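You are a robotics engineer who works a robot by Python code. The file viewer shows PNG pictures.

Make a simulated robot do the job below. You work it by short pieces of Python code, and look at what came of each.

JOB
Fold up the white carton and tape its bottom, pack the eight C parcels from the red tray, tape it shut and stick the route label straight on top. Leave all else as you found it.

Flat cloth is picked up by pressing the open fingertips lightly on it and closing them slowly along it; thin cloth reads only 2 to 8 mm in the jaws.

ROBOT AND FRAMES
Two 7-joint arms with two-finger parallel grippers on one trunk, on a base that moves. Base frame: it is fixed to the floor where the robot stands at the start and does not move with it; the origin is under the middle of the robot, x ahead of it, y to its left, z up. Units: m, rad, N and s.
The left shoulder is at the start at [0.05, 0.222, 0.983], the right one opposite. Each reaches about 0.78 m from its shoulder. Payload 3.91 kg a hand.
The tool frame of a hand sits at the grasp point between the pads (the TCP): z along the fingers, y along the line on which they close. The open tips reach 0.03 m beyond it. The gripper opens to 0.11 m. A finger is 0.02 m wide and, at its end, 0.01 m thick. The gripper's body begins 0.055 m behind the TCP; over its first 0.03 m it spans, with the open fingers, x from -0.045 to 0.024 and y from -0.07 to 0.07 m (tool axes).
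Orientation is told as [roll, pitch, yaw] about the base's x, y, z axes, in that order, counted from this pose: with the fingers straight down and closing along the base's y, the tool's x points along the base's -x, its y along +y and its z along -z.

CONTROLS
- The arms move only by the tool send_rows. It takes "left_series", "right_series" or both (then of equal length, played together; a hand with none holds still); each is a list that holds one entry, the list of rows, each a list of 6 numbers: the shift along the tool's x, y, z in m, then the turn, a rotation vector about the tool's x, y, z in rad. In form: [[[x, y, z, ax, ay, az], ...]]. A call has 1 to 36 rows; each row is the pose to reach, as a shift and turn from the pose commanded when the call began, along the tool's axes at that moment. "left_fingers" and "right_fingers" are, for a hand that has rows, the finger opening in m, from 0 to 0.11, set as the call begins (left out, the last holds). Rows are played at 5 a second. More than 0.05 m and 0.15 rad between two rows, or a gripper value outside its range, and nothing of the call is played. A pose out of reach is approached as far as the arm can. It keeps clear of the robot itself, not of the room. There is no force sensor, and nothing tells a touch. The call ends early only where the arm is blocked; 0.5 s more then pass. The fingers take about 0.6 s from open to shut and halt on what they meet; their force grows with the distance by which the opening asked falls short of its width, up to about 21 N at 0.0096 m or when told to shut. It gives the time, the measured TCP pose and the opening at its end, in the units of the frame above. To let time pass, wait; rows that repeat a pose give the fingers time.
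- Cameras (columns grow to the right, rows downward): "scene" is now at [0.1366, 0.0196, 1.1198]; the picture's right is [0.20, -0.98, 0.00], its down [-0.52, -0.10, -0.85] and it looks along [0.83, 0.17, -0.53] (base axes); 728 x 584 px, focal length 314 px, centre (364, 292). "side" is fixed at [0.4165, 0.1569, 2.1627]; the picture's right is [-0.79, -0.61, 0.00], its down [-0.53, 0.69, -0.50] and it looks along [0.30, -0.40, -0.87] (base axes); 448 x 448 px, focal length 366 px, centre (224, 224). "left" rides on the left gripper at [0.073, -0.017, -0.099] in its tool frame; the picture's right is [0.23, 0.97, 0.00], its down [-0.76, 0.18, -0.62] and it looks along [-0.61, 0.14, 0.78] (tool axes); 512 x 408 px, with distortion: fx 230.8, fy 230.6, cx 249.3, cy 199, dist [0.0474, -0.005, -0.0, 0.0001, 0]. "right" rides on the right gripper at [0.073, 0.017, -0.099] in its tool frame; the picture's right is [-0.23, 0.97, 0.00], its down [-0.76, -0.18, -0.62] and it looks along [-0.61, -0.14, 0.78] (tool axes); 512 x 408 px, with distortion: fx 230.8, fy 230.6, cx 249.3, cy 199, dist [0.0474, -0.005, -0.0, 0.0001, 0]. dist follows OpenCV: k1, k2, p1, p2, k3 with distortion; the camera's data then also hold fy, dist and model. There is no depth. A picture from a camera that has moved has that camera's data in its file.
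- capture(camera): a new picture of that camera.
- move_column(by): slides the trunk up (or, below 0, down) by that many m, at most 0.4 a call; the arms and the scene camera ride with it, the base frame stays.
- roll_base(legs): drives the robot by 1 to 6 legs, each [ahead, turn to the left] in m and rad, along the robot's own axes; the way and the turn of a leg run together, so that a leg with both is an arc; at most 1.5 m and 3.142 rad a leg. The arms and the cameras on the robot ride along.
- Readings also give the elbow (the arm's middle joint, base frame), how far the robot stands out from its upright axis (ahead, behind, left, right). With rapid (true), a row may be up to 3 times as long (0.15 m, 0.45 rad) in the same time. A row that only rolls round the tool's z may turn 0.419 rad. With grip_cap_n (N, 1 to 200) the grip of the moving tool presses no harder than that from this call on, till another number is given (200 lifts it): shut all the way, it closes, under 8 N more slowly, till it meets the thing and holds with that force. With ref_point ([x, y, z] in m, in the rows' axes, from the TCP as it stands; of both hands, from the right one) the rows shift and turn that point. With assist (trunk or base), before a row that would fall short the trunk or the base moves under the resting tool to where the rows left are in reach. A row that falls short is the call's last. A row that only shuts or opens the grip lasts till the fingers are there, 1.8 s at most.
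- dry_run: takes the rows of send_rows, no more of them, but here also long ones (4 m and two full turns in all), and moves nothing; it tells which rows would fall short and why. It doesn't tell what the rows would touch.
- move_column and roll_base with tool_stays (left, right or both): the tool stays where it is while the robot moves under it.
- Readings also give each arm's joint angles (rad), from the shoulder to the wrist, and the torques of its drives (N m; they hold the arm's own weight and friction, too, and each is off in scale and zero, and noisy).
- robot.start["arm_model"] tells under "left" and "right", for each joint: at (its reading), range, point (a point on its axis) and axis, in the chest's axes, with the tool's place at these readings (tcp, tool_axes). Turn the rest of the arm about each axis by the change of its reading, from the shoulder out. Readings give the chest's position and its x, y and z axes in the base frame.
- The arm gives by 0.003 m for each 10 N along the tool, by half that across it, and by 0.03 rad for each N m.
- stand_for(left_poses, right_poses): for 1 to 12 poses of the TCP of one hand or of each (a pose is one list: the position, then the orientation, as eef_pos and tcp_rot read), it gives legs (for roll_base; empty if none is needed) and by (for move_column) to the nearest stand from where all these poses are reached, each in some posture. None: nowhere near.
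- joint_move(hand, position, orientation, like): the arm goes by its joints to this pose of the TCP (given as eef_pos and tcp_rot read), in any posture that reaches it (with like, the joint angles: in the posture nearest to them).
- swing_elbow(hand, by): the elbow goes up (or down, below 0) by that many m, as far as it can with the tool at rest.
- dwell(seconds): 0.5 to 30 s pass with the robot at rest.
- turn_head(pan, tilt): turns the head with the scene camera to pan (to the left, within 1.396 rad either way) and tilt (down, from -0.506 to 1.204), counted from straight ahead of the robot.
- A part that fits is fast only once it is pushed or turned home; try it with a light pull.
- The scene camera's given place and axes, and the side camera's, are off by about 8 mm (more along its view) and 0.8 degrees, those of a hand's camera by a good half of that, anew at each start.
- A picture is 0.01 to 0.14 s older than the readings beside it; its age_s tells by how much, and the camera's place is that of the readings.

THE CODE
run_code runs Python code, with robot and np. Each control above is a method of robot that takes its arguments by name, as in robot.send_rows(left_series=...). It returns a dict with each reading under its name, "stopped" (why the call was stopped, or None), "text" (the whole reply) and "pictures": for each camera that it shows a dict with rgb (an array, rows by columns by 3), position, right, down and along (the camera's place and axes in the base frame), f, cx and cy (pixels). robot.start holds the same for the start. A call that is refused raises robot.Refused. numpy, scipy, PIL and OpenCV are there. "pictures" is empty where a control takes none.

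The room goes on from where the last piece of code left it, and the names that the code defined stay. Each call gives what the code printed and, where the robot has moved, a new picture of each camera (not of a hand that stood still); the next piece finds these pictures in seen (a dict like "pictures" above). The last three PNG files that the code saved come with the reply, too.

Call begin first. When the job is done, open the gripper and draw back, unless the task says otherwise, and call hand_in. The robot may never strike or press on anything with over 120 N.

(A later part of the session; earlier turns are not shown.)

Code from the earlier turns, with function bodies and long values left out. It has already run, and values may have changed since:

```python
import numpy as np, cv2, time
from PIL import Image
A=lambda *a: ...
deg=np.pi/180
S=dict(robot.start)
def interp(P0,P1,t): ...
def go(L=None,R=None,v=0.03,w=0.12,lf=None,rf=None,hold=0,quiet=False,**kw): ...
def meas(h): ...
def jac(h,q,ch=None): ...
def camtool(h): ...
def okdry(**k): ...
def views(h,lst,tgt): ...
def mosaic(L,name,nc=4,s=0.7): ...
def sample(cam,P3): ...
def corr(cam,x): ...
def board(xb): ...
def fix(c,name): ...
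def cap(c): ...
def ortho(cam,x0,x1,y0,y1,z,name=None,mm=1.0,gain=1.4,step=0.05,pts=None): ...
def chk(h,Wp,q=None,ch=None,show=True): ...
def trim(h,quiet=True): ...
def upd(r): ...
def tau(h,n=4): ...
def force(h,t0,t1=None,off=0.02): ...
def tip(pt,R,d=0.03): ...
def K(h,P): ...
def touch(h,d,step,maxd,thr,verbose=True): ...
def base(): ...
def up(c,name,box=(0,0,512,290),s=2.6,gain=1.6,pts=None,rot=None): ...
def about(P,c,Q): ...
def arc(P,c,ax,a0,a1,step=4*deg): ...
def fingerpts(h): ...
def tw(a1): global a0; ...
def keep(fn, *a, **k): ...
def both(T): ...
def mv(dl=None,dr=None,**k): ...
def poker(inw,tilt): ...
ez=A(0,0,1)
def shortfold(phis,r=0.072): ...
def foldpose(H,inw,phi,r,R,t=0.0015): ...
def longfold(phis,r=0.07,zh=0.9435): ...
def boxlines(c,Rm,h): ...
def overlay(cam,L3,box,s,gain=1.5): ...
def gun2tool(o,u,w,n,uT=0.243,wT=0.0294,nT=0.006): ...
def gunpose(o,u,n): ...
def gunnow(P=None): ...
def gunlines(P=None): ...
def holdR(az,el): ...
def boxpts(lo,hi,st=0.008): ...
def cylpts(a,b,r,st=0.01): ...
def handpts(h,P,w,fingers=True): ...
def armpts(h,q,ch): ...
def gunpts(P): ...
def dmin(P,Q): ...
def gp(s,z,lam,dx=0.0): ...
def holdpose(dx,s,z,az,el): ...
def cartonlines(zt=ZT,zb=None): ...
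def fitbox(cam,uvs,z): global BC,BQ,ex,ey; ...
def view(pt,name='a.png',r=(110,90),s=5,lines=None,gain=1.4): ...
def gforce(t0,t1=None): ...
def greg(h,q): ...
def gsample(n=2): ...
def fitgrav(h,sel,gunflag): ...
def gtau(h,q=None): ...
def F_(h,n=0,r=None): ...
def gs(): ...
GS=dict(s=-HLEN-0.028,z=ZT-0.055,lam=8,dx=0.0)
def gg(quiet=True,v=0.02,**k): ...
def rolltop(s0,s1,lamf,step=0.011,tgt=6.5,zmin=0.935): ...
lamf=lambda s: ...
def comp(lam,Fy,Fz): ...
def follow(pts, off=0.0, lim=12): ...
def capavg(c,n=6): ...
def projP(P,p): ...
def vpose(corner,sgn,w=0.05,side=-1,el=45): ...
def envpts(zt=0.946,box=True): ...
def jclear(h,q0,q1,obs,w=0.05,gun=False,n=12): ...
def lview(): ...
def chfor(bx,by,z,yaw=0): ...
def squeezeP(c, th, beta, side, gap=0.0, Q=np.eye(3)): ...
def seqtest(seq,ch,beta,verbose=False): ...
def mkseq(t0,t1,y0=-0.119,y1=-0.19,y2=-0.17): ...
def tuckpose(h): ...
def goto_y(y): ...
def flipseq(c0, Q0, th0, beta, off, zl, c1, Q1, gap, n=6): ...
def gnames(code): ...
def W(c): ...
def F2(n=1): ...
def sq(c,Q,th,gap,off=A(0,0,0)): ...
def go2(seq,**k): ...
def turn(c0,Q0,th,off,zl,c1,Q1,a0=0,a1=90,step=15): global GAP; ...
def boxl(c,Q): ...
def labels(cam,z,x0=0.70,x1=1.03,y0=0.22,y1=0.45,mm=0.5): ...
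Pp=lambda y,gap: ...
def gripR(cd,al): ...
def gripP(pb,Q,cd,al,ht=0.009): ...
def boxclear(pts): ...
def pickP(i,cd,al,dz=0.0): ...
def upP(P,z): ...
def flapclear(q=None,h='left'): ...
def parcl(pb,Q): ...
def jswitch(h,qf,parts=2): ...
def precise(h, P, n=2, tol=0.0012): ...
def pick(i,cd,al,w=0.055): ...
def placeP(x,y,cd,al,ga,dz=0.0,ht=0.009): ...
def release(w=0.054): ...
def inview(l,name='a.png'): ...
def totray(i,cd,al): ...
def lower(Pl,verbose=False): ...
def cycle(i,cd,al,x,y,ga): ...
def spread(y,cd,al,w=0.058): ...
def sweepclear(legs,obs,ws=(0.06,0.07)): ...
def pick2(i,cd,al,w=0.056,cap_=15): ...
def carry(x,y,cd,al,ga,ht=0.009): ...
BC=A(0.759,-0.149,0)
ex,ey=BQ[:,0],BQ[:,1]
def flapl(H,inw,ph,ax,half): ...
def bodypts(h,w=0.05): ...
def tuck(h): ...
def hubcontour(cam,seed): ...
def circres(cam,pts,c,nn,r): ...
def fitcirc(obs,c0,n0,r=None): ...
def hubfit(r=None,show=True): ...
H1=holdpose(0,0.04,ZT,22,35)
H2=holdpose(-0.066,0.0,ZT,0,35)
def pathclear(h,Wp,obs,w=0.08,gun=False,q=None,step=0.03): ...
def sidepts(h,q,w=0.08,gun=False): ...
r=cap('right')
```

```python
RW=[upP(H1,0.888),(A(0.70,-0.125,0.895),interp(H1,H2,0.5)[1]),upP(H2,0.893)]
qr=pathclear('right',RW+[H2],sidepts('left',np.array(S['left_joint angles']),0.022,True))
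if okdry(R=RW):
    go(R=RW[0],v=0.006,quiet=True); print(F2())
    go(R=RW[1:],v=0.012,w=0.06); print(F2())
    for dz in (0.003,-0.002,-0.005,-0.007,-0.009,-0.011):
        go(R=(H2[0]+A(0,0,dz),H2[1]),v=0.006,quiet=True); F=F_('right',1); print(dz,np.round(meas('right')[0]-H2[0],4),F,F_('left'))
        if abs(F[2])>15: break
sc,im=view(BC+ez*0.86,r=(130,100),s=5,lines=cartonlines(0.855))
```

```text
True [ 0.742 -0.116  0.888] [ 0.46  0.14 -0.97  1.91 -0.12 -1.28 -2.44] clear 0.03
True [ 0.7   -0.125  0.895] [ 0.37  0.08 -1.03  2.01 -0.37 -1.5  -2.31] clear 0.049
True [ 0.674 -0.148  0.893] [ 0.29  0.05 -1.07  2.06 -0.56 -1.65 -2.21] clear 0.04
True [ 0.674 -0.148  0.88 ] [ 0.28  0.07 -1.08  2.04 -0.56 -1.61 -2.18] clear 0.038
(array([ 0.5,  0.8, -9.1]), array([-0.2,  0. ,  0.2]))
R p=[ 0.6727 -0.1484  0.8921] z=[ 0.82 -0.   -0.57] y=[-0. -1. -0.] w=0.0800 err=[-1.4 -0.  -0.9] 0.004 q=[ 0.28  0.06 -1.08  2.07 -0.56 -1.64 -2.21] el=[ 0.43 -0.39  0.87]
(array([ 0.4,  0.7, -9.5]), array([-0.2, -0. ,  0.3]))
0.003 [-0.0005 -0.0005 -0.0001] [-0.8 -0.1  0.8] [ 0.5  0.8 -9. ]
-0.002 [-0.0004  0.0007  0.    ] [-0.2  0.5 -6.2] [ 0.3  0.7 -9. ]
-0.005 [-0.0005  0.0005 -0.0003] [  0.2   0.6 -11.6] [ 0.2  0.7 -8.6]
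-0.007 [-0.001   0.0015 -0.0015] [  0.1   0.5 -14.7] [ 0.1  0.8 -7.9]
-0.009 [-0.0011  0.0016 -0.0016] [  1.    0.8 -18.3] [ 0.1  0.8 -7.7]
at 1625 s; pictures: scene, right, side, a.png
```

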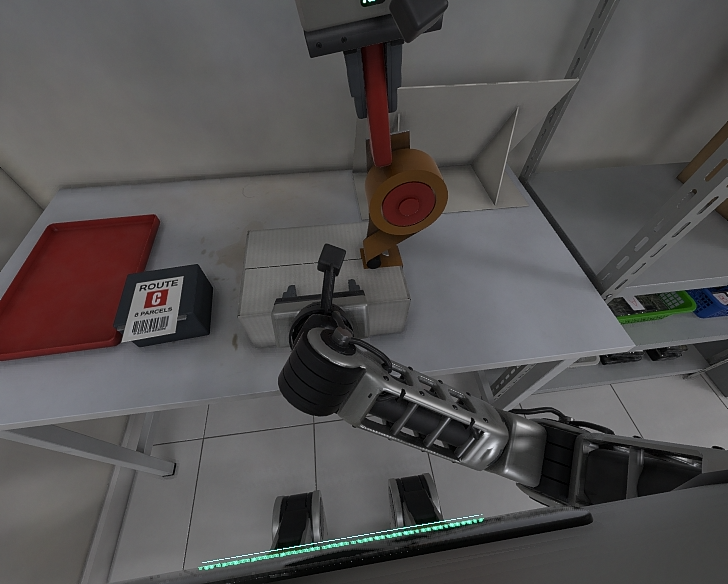

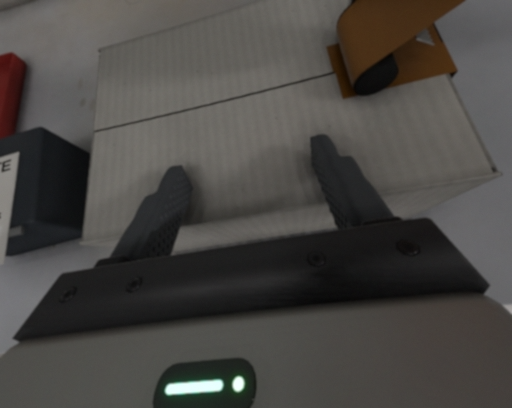

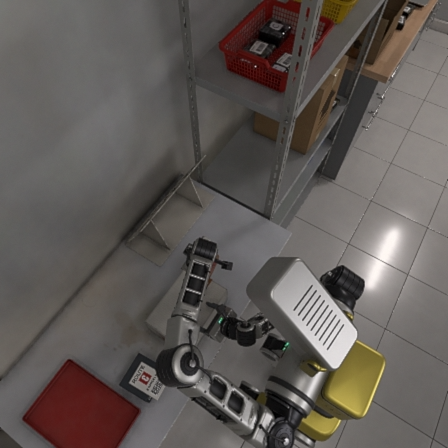

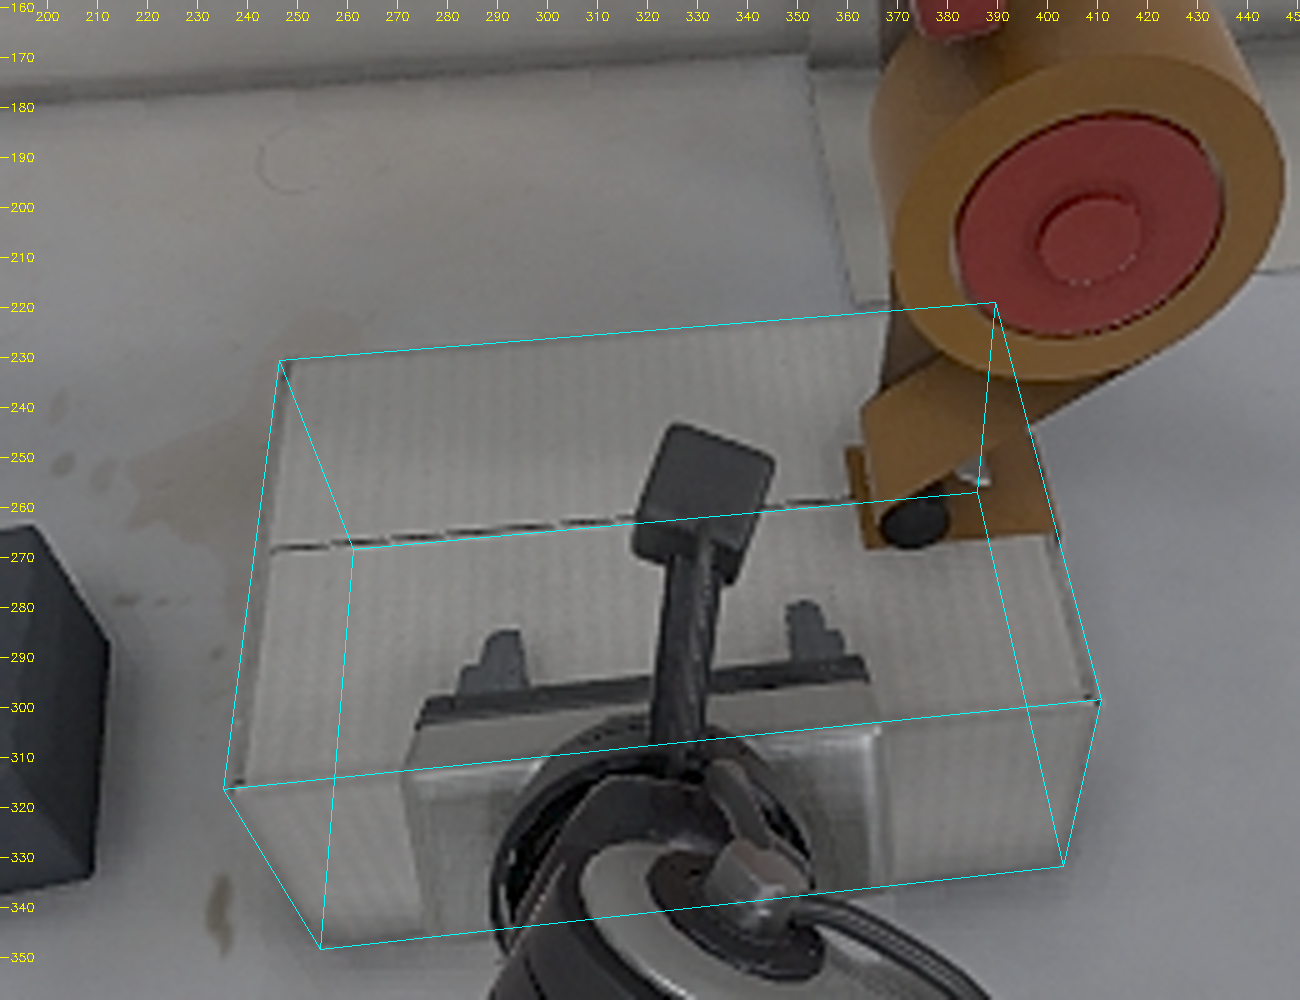

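```python
lamf=lambda s: float(np.interp(s,[-0.082,-0.04,0.105],[8,8,55]))
obs=np.vstack([sidepts('right',np.array(S['right_joint angles'])),envpts(box=False)])
q=pathclear('left',[gp(s,0.868,lamf(s),0.0015) for s in (-0.04,0.0,0.05,0.105)]+[gp(0.147,0.85,55),gp(0.147,0.805,55),gp(0.152,0.805,29)],obs,w=0.022,gun=True)
ok=rolltop(-0.082,0.03,lamf,step=0.011,tgt=7,zmin=0.85)
sc,im=view(BC+ez*0.86,r=(130,100),s=5,lines=cartonlines(0.855))
```

```text
True [ 0.756 -0.185  1.118] [ 2.21  0.21 -1.89  1.55  1.93 -1.21  1.28] clear 0.031
True [ 0.756 -0.089  1.111] [ 2.17  0.64 -1.9   1.81  1.91 -1.05  1.18] clear 0.031
True [0.757 0.026 1.084] [ 2.02  1.11 -1.87  1.87  2.05 -0.94  0.77] clear 0.032
True [0.758 0.142 1.035] [ 1.75  1.36 -1.82  1.63  2.53 -0.99  0.11] clear 0.032
True [0.757 0.184 1.017] [ 1.71  1.38 -1.83  1.51  2.59 -1.08 -0.03] clear 0.053
True [0.757 0.184 0.972] [ 1.61  1.35 -1.86  1.48  2.65 -1.01 -0.16] clear 0.027
True [0.756 0.096 1.037] [ 1.97  1.22 -1.91  1.85  1.95 -1.02  0.62] clear 0.035
-0.0708 8 0.868 [ 0.0018 -0.0747  0.87  ] [ 0.   0.9 -8.1] [  0.6   0.8 -18.2] True
-0.0596 8 0.8683 [ 0.0005 -0.0631  0.8701] [ 0.1  0.9 -7.9] [  0.4   0.8 -18. ] True
-0.0484 8 0.8686 [ 0.0013 -0.0501  0.869 ] [ 0.1  0.7 -7.2] [  0.7   0.9 -18.2] True
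-0.0372 9 0.8686 [-0.0004 -0.0396  0.8697] [ 0.2  0.5 -7.5] [  0.7   1.2 -18.4] True
-0.026 13 0.8688 [ 0.0005 -0.0285  0.8699] [ 0.   0.9 -8.1] [ -0.2   0.8 -17.7] True
-0.0148 16 0.8692 [ 0.0001 -0.0161  0.87  ] [-0.1  0.6 -5.3] [  0.7   1.  -18.3] True
-0.0036 20 0.8685 [ 0.0019 -0.0065  0.8697] [-0.3  0.5 -5.7] [ -0.4   0.8 -17.9] True
0.0076 23 0.8679 [0.0007 0.0023 0.87  ] [-0.   0.6 -6.3] [  0.1   0.9 -18.1] True
0.0188 27 0.8676 [0.0011 0.0147 0.871 ] [ 0.1  0.5 -5.5] [  0.4   0.9 -18.2] True
0.03 31 0.8667 [0.     0.0264 0.8707] [ 0.3  0.6 -6.7] [  0.5   1.  -18.3] True
at 1639 s; pictures: scene, left, side, a.png
```

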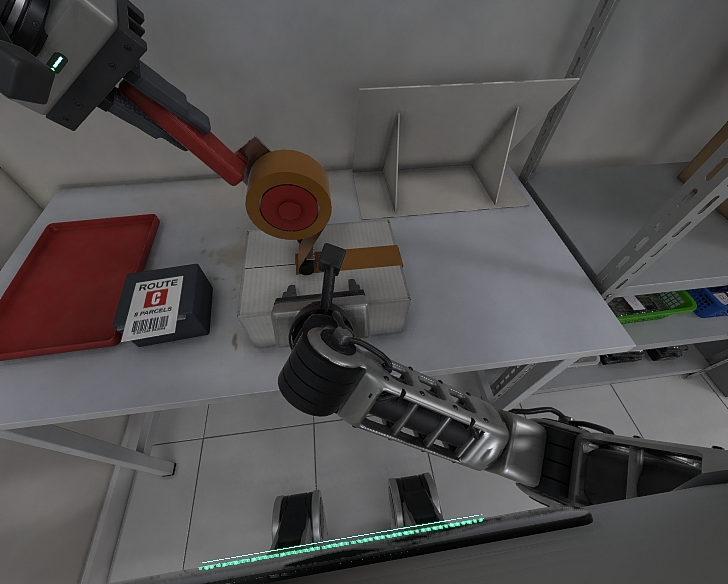

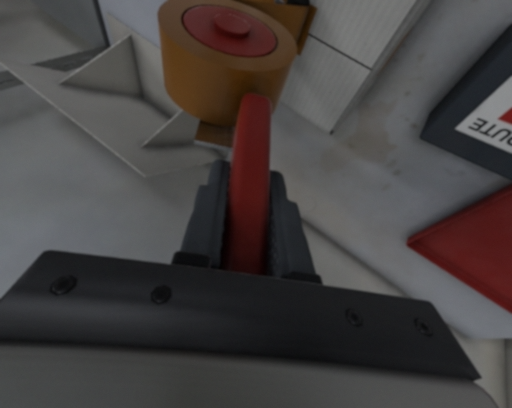

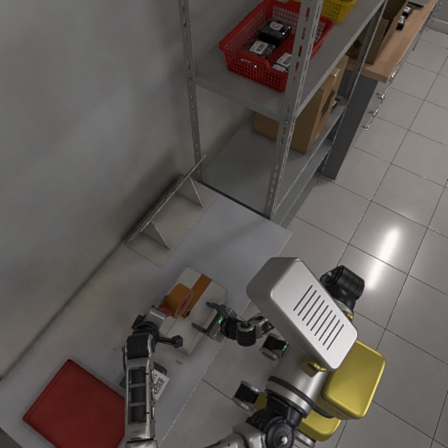

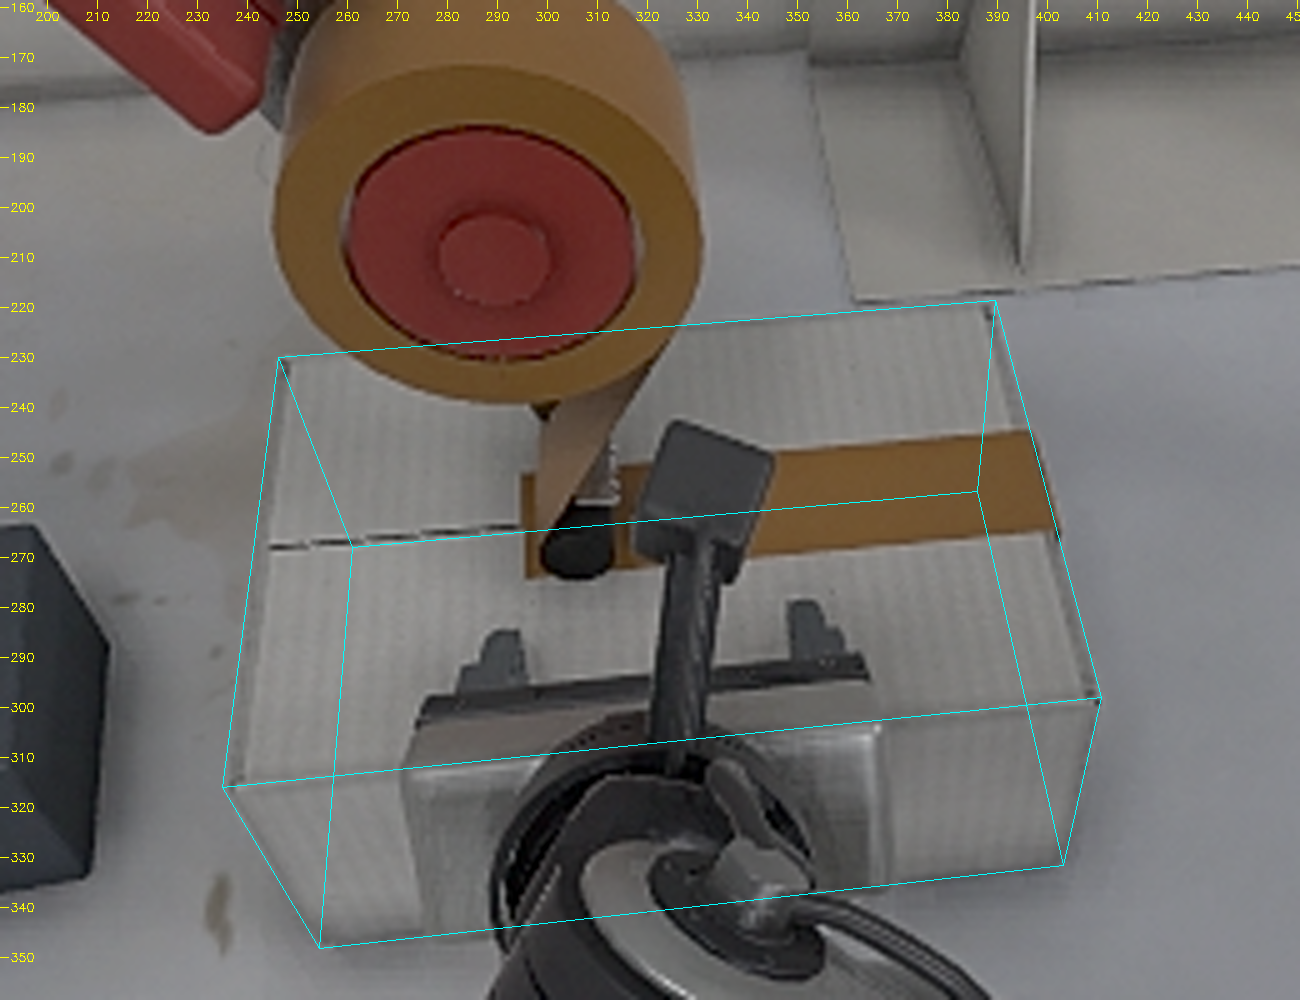

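```python
GS['z']-=0.0004
ok=rolltop(0.03,0.118,lamf,step=0.008,tgt=6.3,zmin=0.85)
sc,im=view(BC+ez*0.87+ey*0.12,r=(70,70),s=8,lines=cartonlines(0.855)+gunlines())
r=cap('right'); Image.fromarray(overlay(r,gunlines(),(0,0,256,204),4,gain=1.4)).save('c.png')
```

```text
0.038 33 0.8661 [0.0014 0.0321 0.8693] [ 0.   0.6 -7.7] [  0.1   1.  -18. ] True
0.046 36 0.8671 [0.0003 0.0415 0.8684] [ 0.   0.7 -5.2] [  0.3   0.8 -18.1] True
0.054 38 0.8663 [0.0022 0.0509 0.8689] [ 0.2  0.  -7.3] [  0.2   0.7 -18.2] True
0.062 41 0.8671 [0.0014 0.0566 0.8689] [ 0.3  0.6 -5.6] [  0.4   0.8 -18.2] True
0.07 44 0.8665 [0.0002 0.0664 0.8699] [ 0.3  0.1 -5.6] [  0.3   0.9 -18.2] True
0.078 46 0.8658 [0.0018 0.0735 0.8697] [-0.1  0.8 -5.1] [  0.4   0.9 -18.3] True
0.086 49 0.8646 [0.0005 0.0819 0.8694] [ 0.   0.2 -6.2] [  0.2   0.9 -18.2] True
0.094 51 0.8645 [0.0012 0.0898 0.8684] [ 0.   0.6 -5.7] [  0.2   1.  -18.1] True
0.102 54 0.8638 [0.0016 0.0982 0.8686] [ 0.2 -0.4 -6.9] [  0.   1. -18.] True
0.11 55 0.8645 [-0.0003  0.1053  0.8698] [ 0.2  0.6 -5.6] [  0.5   0.8 -18.3] True
0.118 55 0.8637 [0.0008 0.113  0.8689] [ 0.2  0.6 -6.1] [  0.2   0.8 -18.2] True
at 1653 s; pictures: scene, left, side, a.png, c.png
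```

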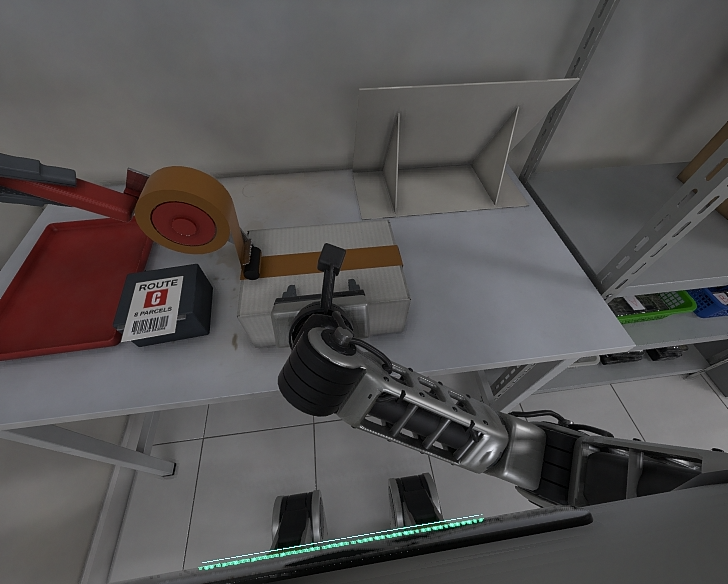

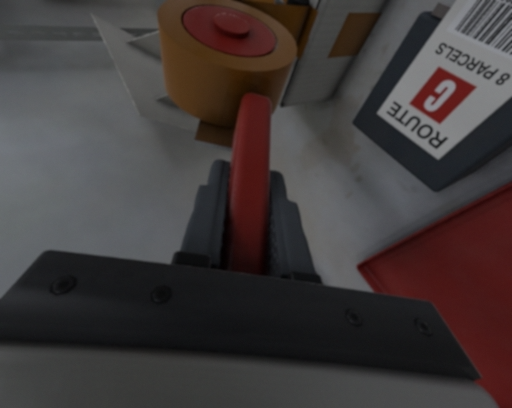

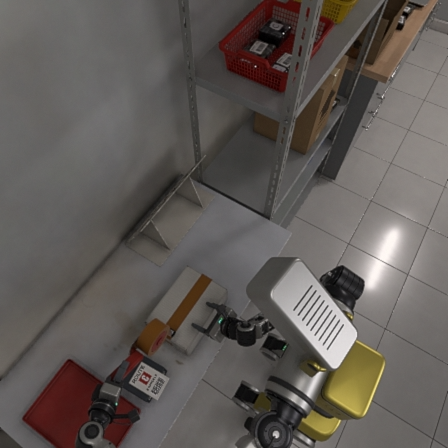

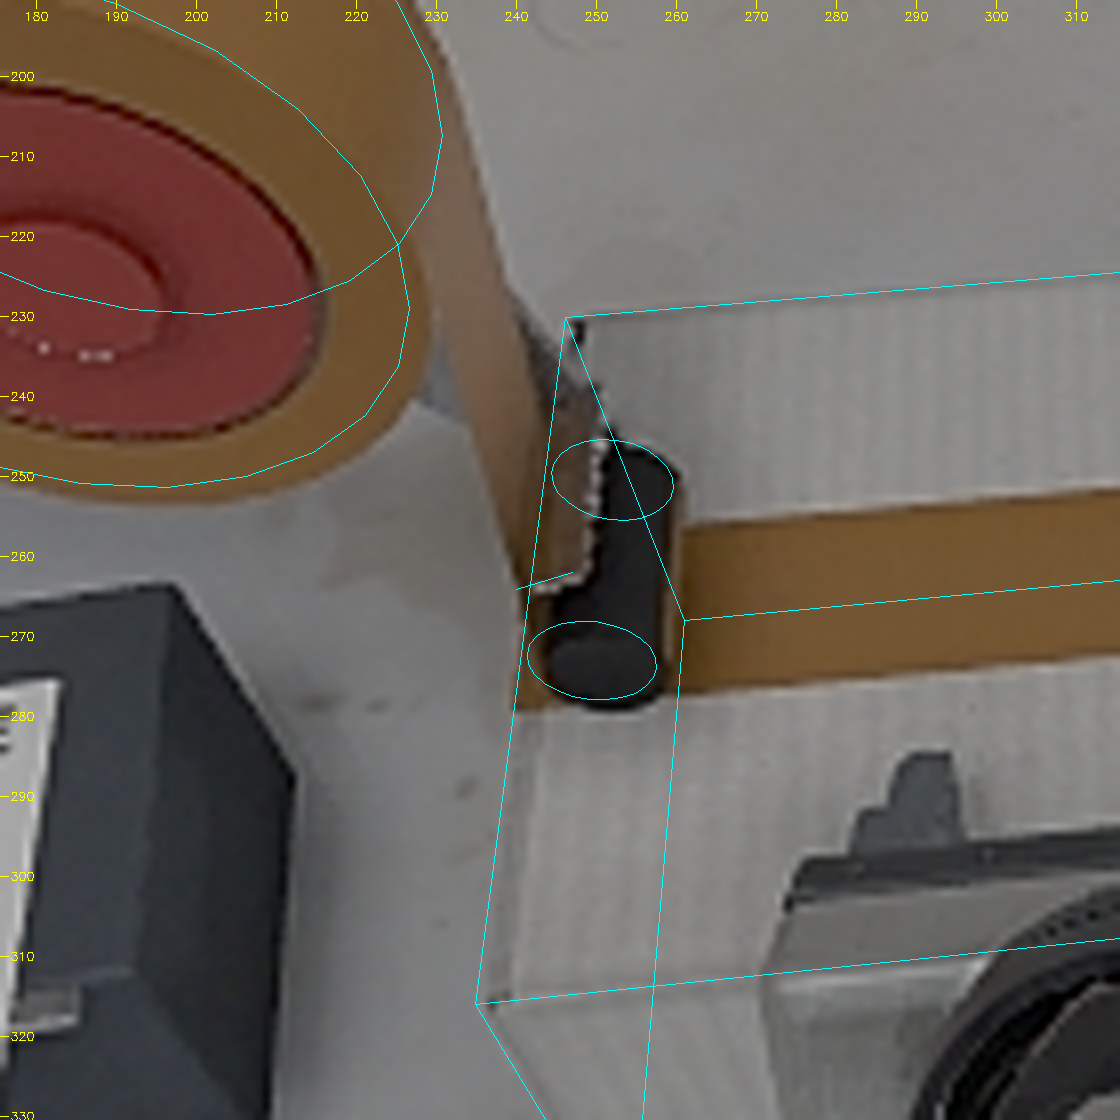

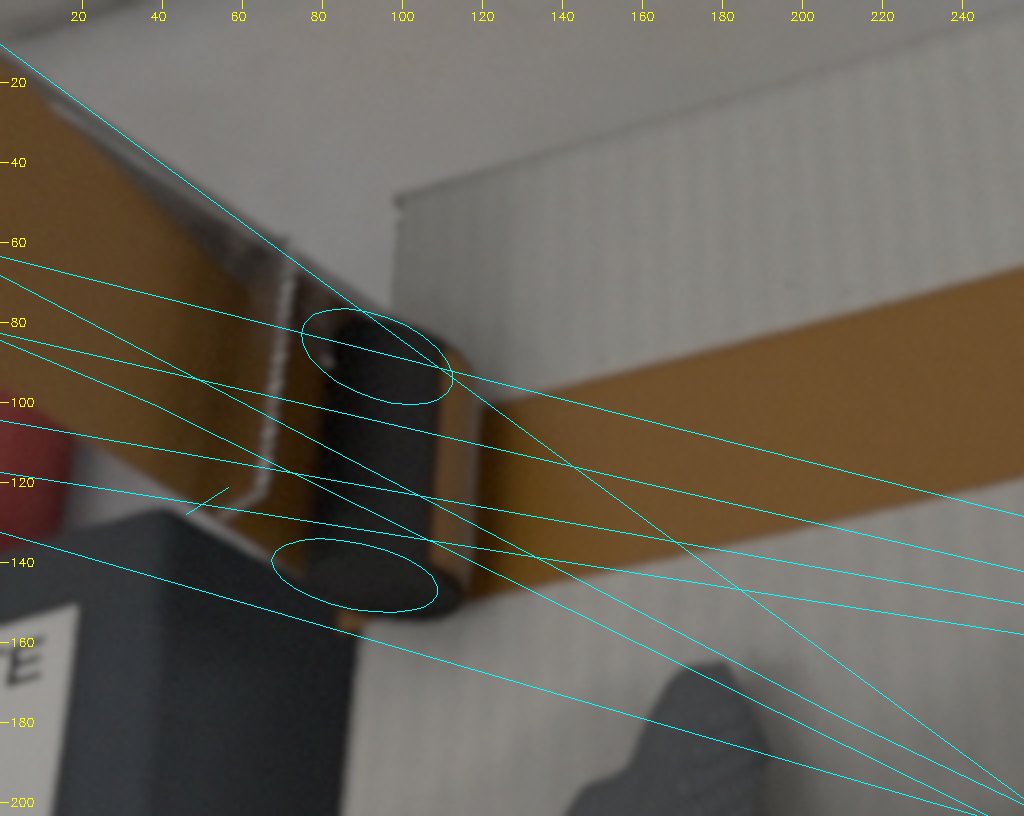

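```python
def comp(lam,Fy,Fz):
    u=A(np.sin(lam*deg),np.cos(lam*deg)); w=A(-np.cos(lam*deg),np.sin(lam*deg)); F=A(Fy,Fz)
    return 0.0004*(F@u)*u+0.0014*(F@w)*w
r0=0.0125; ds,dz_=0.0016,0.0011
pts=[(0.121,0.855+r0+dz_,0,6,55),(0.1275+ds,0.855+r0+dz_,0,6,55)]
for ph in (18,36): pts.append((0.1275+ds+r0*np.sin(ph*deg),0.855+dz_+r0*np.cos(ph*deg),ph,6,55))
for ph in (36,54,72,90): pts.append((0.133+ds+r0*np.sin(ph*deg),0.851+dz_+r0*np.cos(ph*deg),ph,6,55))
off=follow(pts,off=0.001,lim=13)
print(off,GS)
sc,im=view(BC+ez*0.85+ey*0.13,r=(70,70),s=8,lines=cartonlines(0.855)+gunlines())
```

```text
0.121 0.8686 0 off 0.001 [0.0015 0.1191 0.8691] [ 0.3 -0.2 -6.8] 6.8 [  0.3   0.7 -18.2] True
0.1291 0.8686 0 off 0.0015 [0.0008 0.1292 0.8693] [ 0.2  0.2 -6.6] 6.6 [  0.1   0.9 -18.2] True
0.133 0.868 18 off 0.0019 [0.0023 0.1317 0.8685] [ 0.2 -0.1 -5.9] 5.6 [  0.2   0.9 -18.2] True
0.1364 0.8662 36 off 0.0017 [0.001  0.1404 0.864 ] [ 0.1 -3.8 -5.7] 6.8 [  0.2   0.7 -18.2] True
0.1419 0.8622 36 off 0.002 [0.0019 0.1455 0.8559] [-0.  -3.  -0.8] 2.4 [  0.2   1.3 -18.5] True
0.1447 0.8594 54 off 0.001 [0.0022 0.1464 0.8543] [-0.1 -2.8 -0.6] 2.6 [  0.5   1.2 -18.6] True
0.1465 0.856 72 off 0.0002 [0.0019 0.1479 0.8527] [-0.1 -2.1  0.1] 2.0 [  0.3   1.1 -18.6] True
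0.1471 0.8521 90 off -0.0008 [0.0039 0.1471 0.8491] [-0.2 -3.3 -0.1] 3.3 [ -0.1   1.2 -18.3] True
-0.001819790416741371 {'s': np.float64(0.14190627001323564), 'z': np.float64(0.8549190778623577), 'lam': 55, 'dx': 0.0015}
at 1662 s; pictures: scene, left, side, a.png
```

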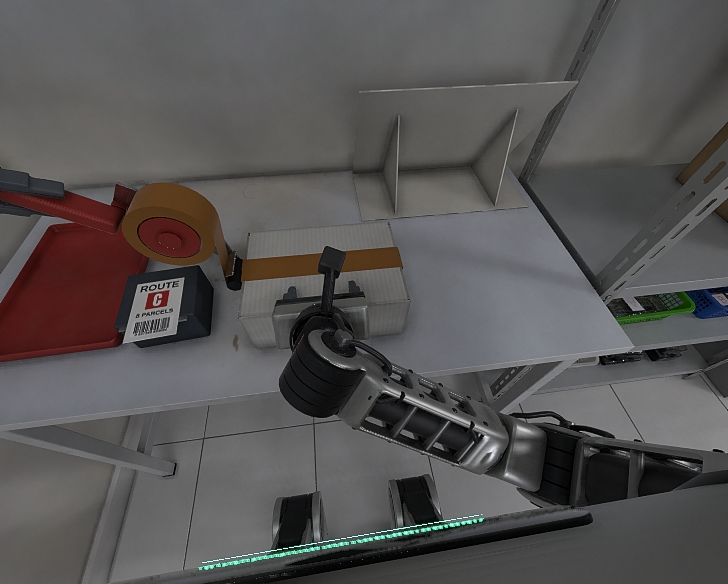

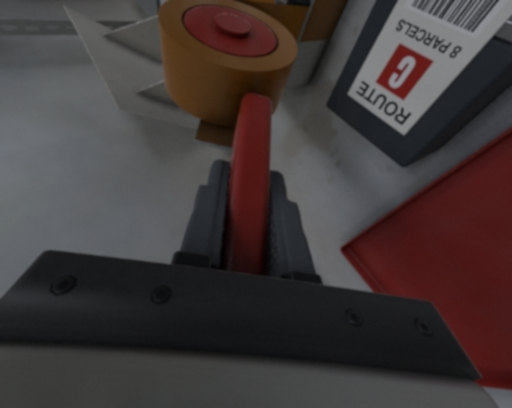

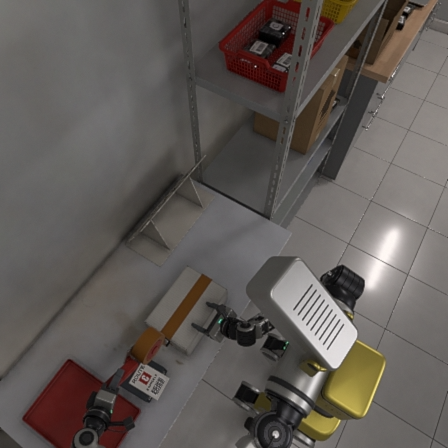

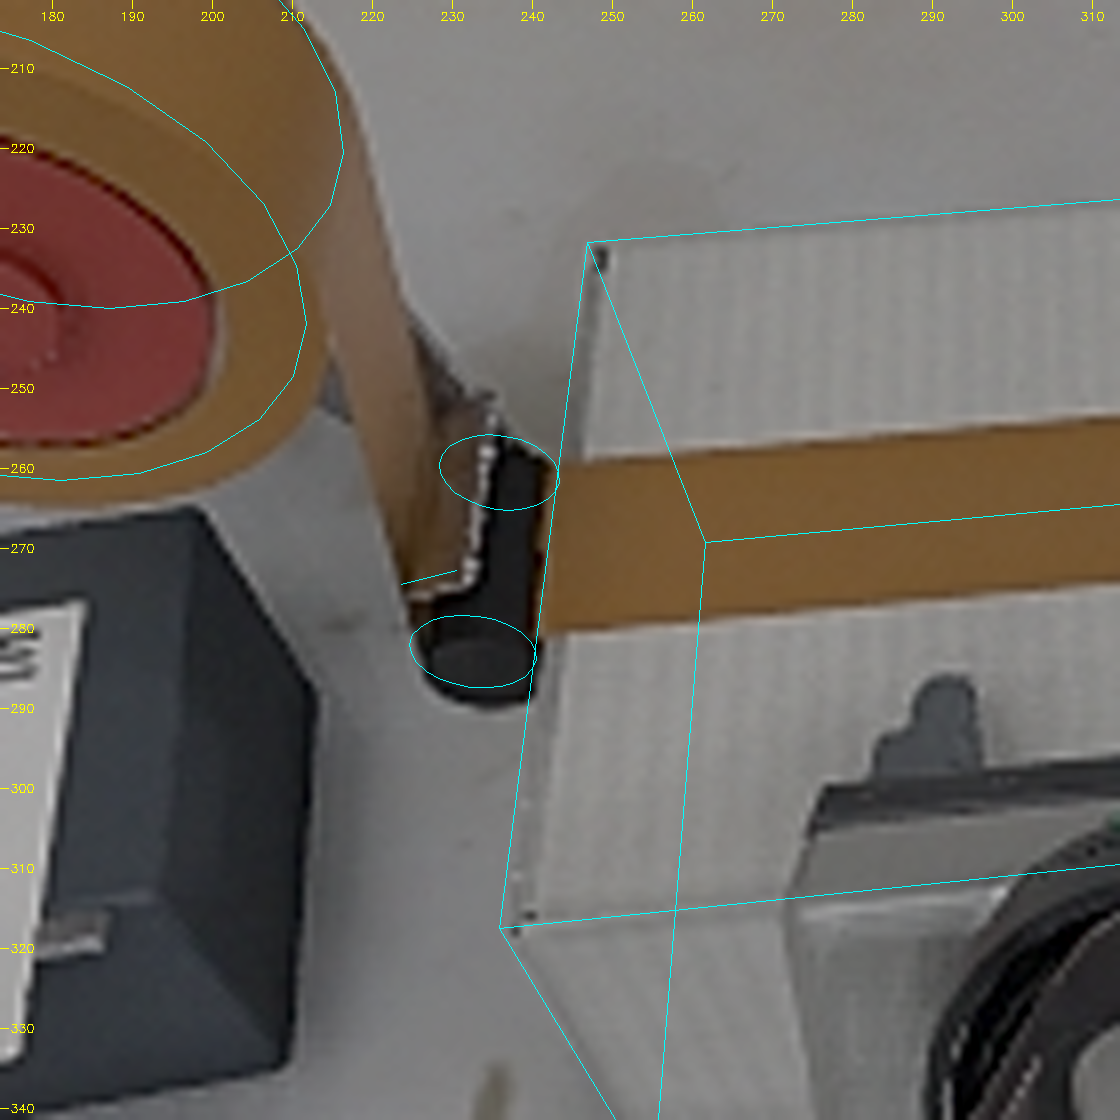

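```python
for k in range(4):
    F=F_('left',1); print(round(GS['s'],4),gs(),F)
    if F[1]<-5.5: break
    gg(s=GS['s']-np.clip((6.3+F[1])*0.0007,0.0008,0.002),v=0.004)
zoff=GS['z']-gs()[2]; print('zoff',zoff)
for z in (0.843,0.836,0.829,0.822,0.815,0.809):
    gg(z=z+zoff,v=0.004); F=F_('left',1); print(z,round(GS['s'],4),gs(),F,F_('right'))
    GS['s']-=float(np.clip((6.3+F[1])*0.0005,-0.001,0.001))
    if np.linalg.norm(F)>11: break
sc,im=view(BC+ez*0.85+ey*0.13,r=(70,70),s=8,lines=cartonlines(0.855)+gunlines())
r=cap('right'); Image.fromarray(overlay(r,[],(0,0,256,260),4,gain=1.6)).save('c.png')
```

```text
0.1419 [0.0039 0.1471 0.8491] [-0.2 -3.5 -0.2]
0.1399 [0.0035 0.147  0.8466] [ 0.1 -4.4  0.1]
0.1386 [0.0021 0.1459 0.8477] [-0.1 -5.3 -0.3]
0.1378 [0.0031 0.1462 0.8466] [ 0.1 -6.5 -1. ]
zoff 0.008319077862357638
0.843 0.1378 [0.0037 0.1458 0.8444] [ 0.  -5.7 -0.6] [  0.3   1.3 -18.7]
0.836 0.1375 [0.003  0.1465 0.838 ] [-0.  -5.7 -0.5] [  0.6   1.3 -18.8]
0.829 0.1372 [0.003  0.1465 0.8304] [-0.2 -5.7 -0.3] [  0.2   1.1 -18.5]
0.822 0.1369 [0.0035 0.1462 0.8222] [-0.3 -6.5 -0.6] [  0.2   1.2 -18.5]
0.815 0.137 [0.003  0.1462 0.8152] [-0.2 -5.8 -0.4] [  0.2   1.1 -18.5]
0.809 0.1368 [0.0049 0.1466 0.8093] [-0.1 -5.4 -0.3] [  0.4   1.1 -18.5]
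at 1673 s; pictures: scene, left, side, a.png, c.png
```

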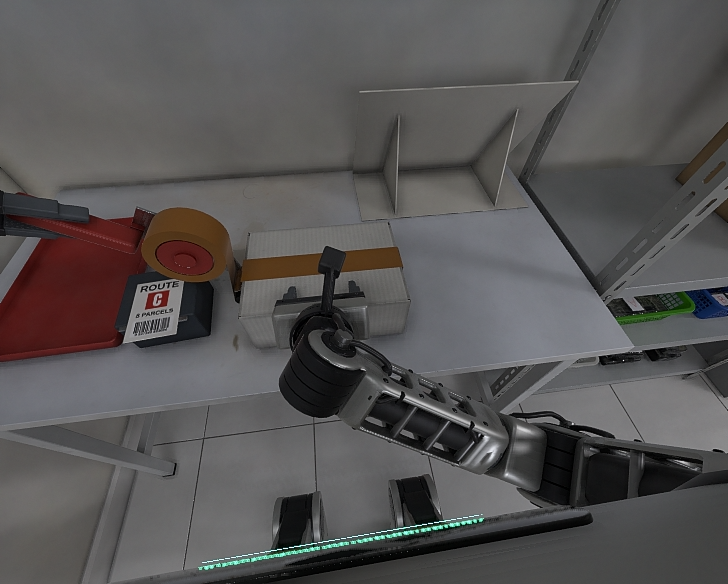

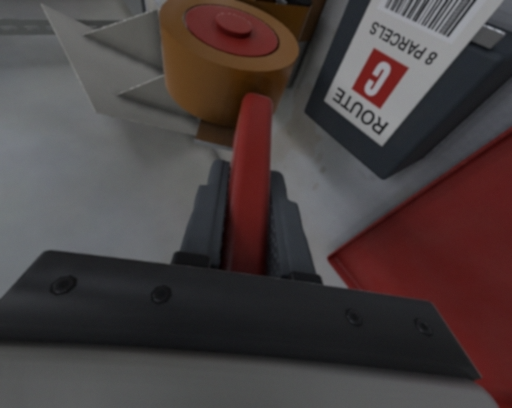

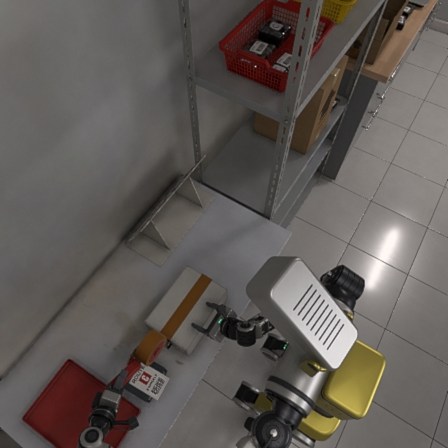

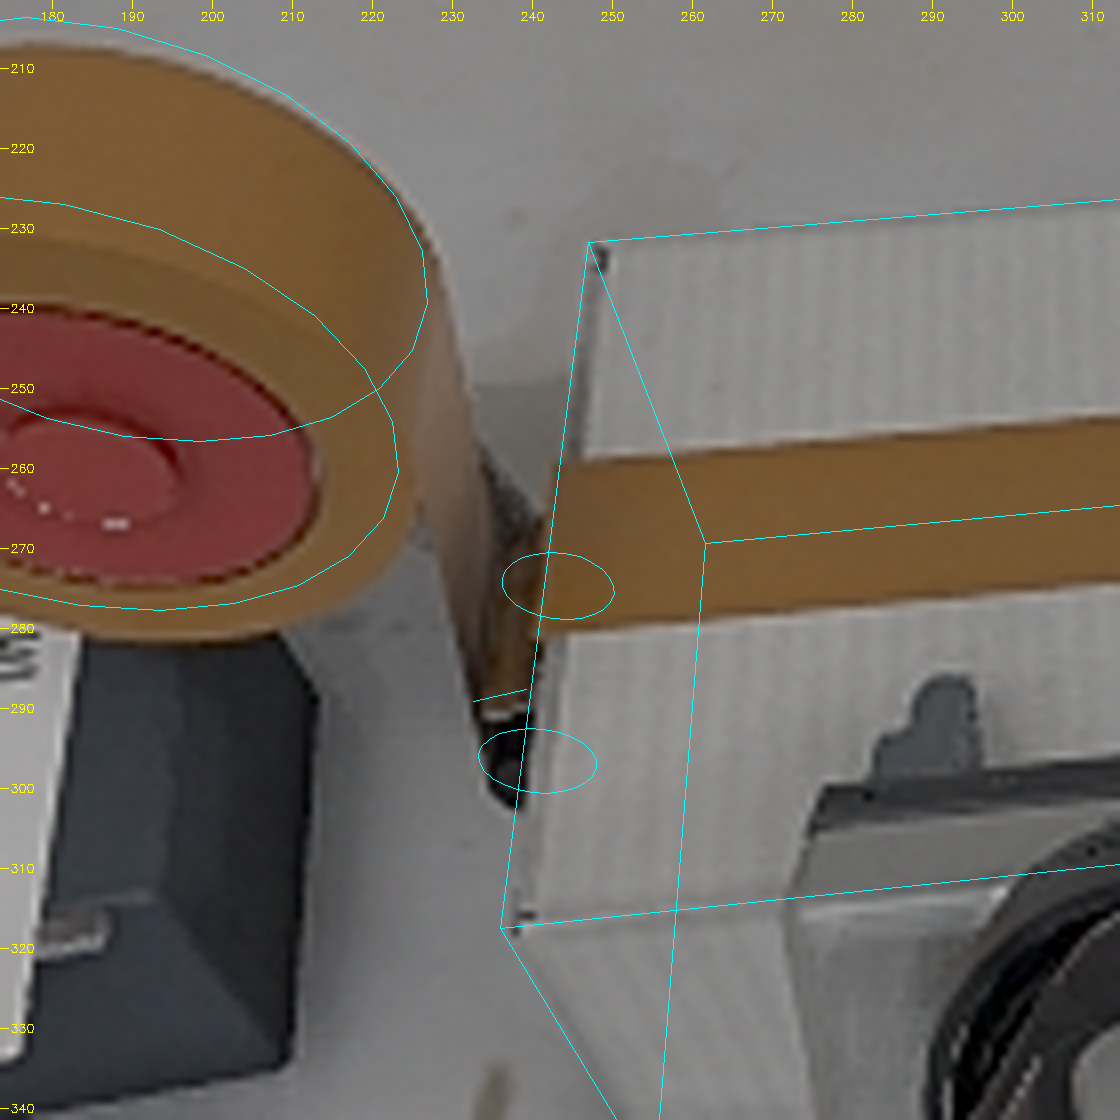

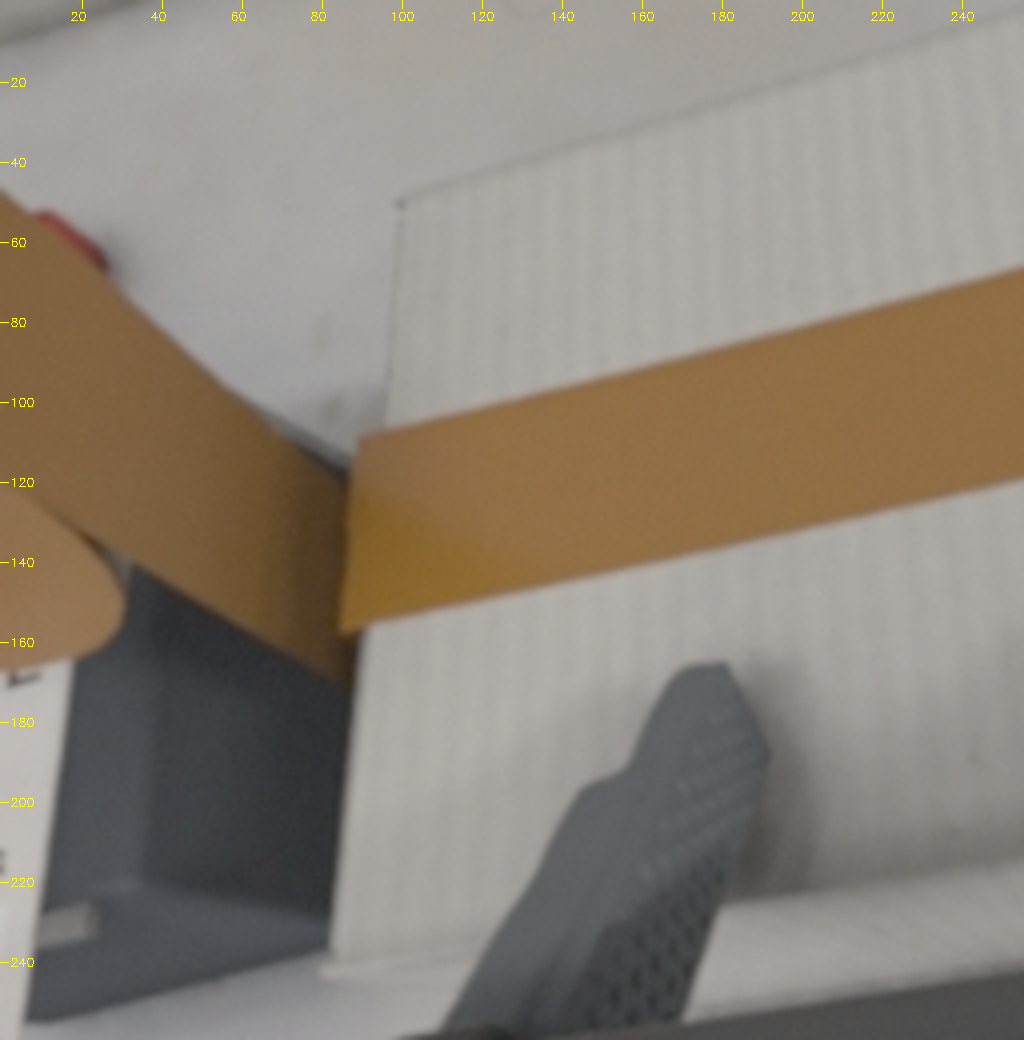

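```python
gg(z=GS['z']-0.003,s=GS['s']-0.0003,v=0.004); print(gs(),F_('left',1))
z0=0.8065; sw=0.1463-0.0145
d=comp(55,-6.0,0); off=GS['s']-(0.1463+d[0]); print('off',off,'zcmd',z0+d[1],GS['z'])
zc=GS['z']-d[1]
pts=[(sw+max(0.0145,0.0233*np.cos(l*deg)-0.0125*np.sin(l*deg)+0.002),zc,90,5.3,l) for l in (50,45,41,37,33,29)]
off=follow(pts,off=off,lim=11)
sc,im=view(BC+ez*0.85+ey*0.13,r=(70,70),s=8,lines=cartonlines(0.855)+gunlines())
Image.fromarray(lview()).save('b.png')
```

```text
[0.0023 0.1452 0.8056] [-0.3 -5.9 -0.2]
off -0.005909790416741362 zcmd 0.8093190778623577 0.8143190778623577
0.1463 0.8115 90 off -0.0059 [0.004  0.1444 0.8063] [-0.  -5.7 -0.1] 5.7 [  0.5   1.  -18.5] True
0.1463 0.8115 90 off -0.0057 [0.0024 0.1455 0.8074] [-0.  -5.3  0.3] 5.3 [  0.5   1.1 -18.6] True
0.1463 0.8115 90 off -0.0057 [0.0025 0.1454 0.8077] [-0.3 -6.2 -1. ] 6.2 [  0.7   1.  -18.8] True
0.1463 0.8115 90 off -0.0052 [0.0022 0.1472 0.8088] [-0.2 -6.1 -1. ] 6.1 [  0.6   1.  -18.8] True
0.1465 0.8115 90 off -0.0047 [0.0035 0.1482 0.8105] [-0.3 -5.7 -0.2] 5.7 [  0.5   1.  -18.5] True
0.1481 0.8115 90 off -0.0044 [0.0016 0.1502 0.8103] [-0.4 -6.6 -2.7] 6.6 [  0.6   0.9 -18.7] True
at 1682 s; pictures: scene, left, side, a.png, b.png
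```

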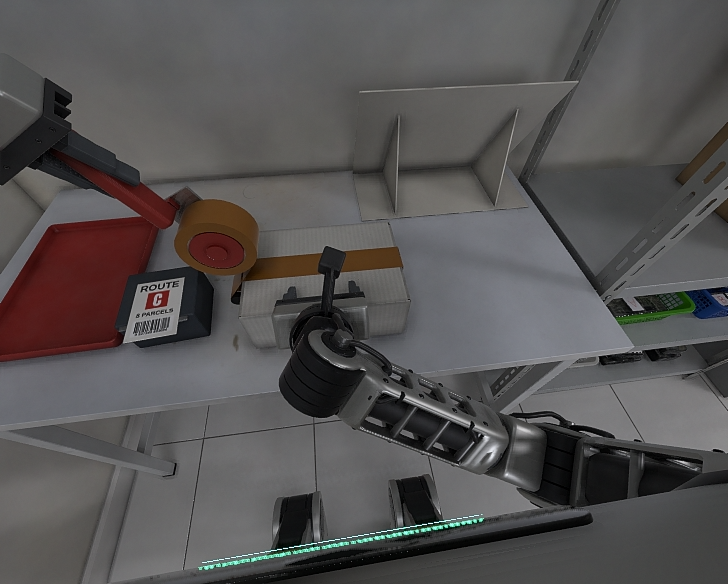

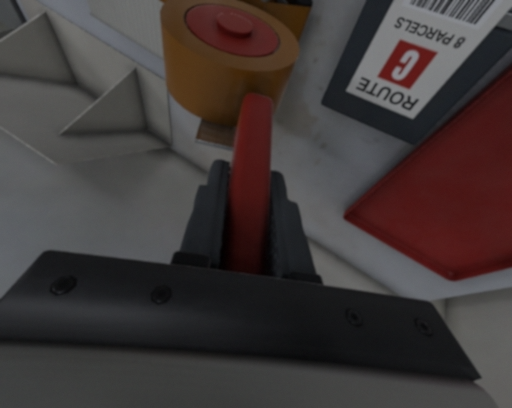

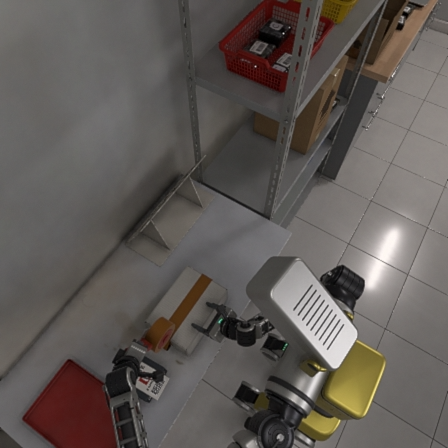

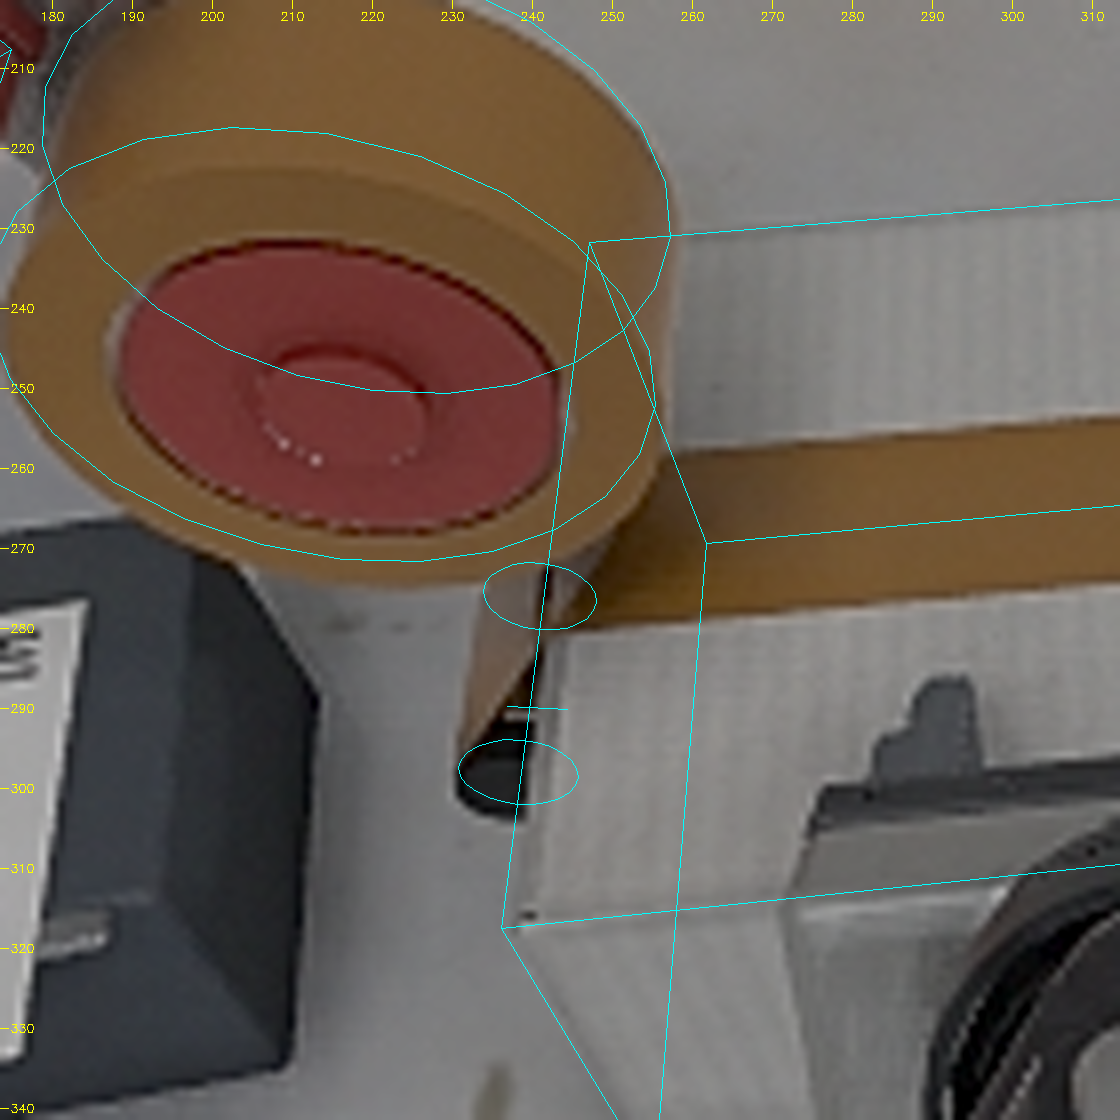

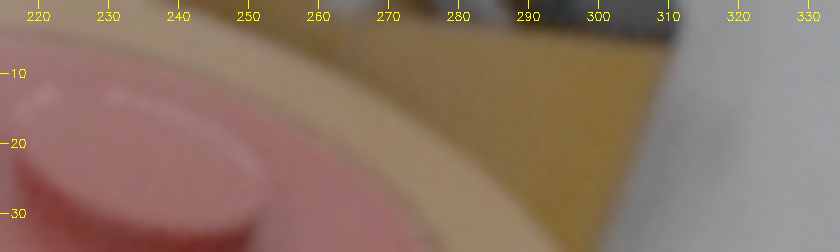

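```python
gg(s=0.152,z=0.812,v=0.004); print(gs(),F_('left',1))
gg(s=0.166,z=0.816,v=0.004); print(gs(),F_('left',2))
gg(s=0.172,z=0.835,lam=34,v=0.005); print(gs(),F_('left',2))
sc,im=view(BC+ez*0.85+ey*0.15,r=(55,55),s=10,gain=2.0)
Image.fromarray(lview()).save('b.png')
r=cap('right'); Image.fromarray(overlay(r,[],(0,60,160,260),6,gain=1.8)).save('c.png')
```

```text
[0.0021 0.1521 0.8094] [-0.  -0.3 -0.3]
[0.0008 0.1658 0.8129] [-0.1 -0.1  0.2]
[0.0022 0.1722 0.8322] [-0.  -0.1  0. ]
at 1689 s; pictures: scene, left, side, a.png, b.png, c.png
```

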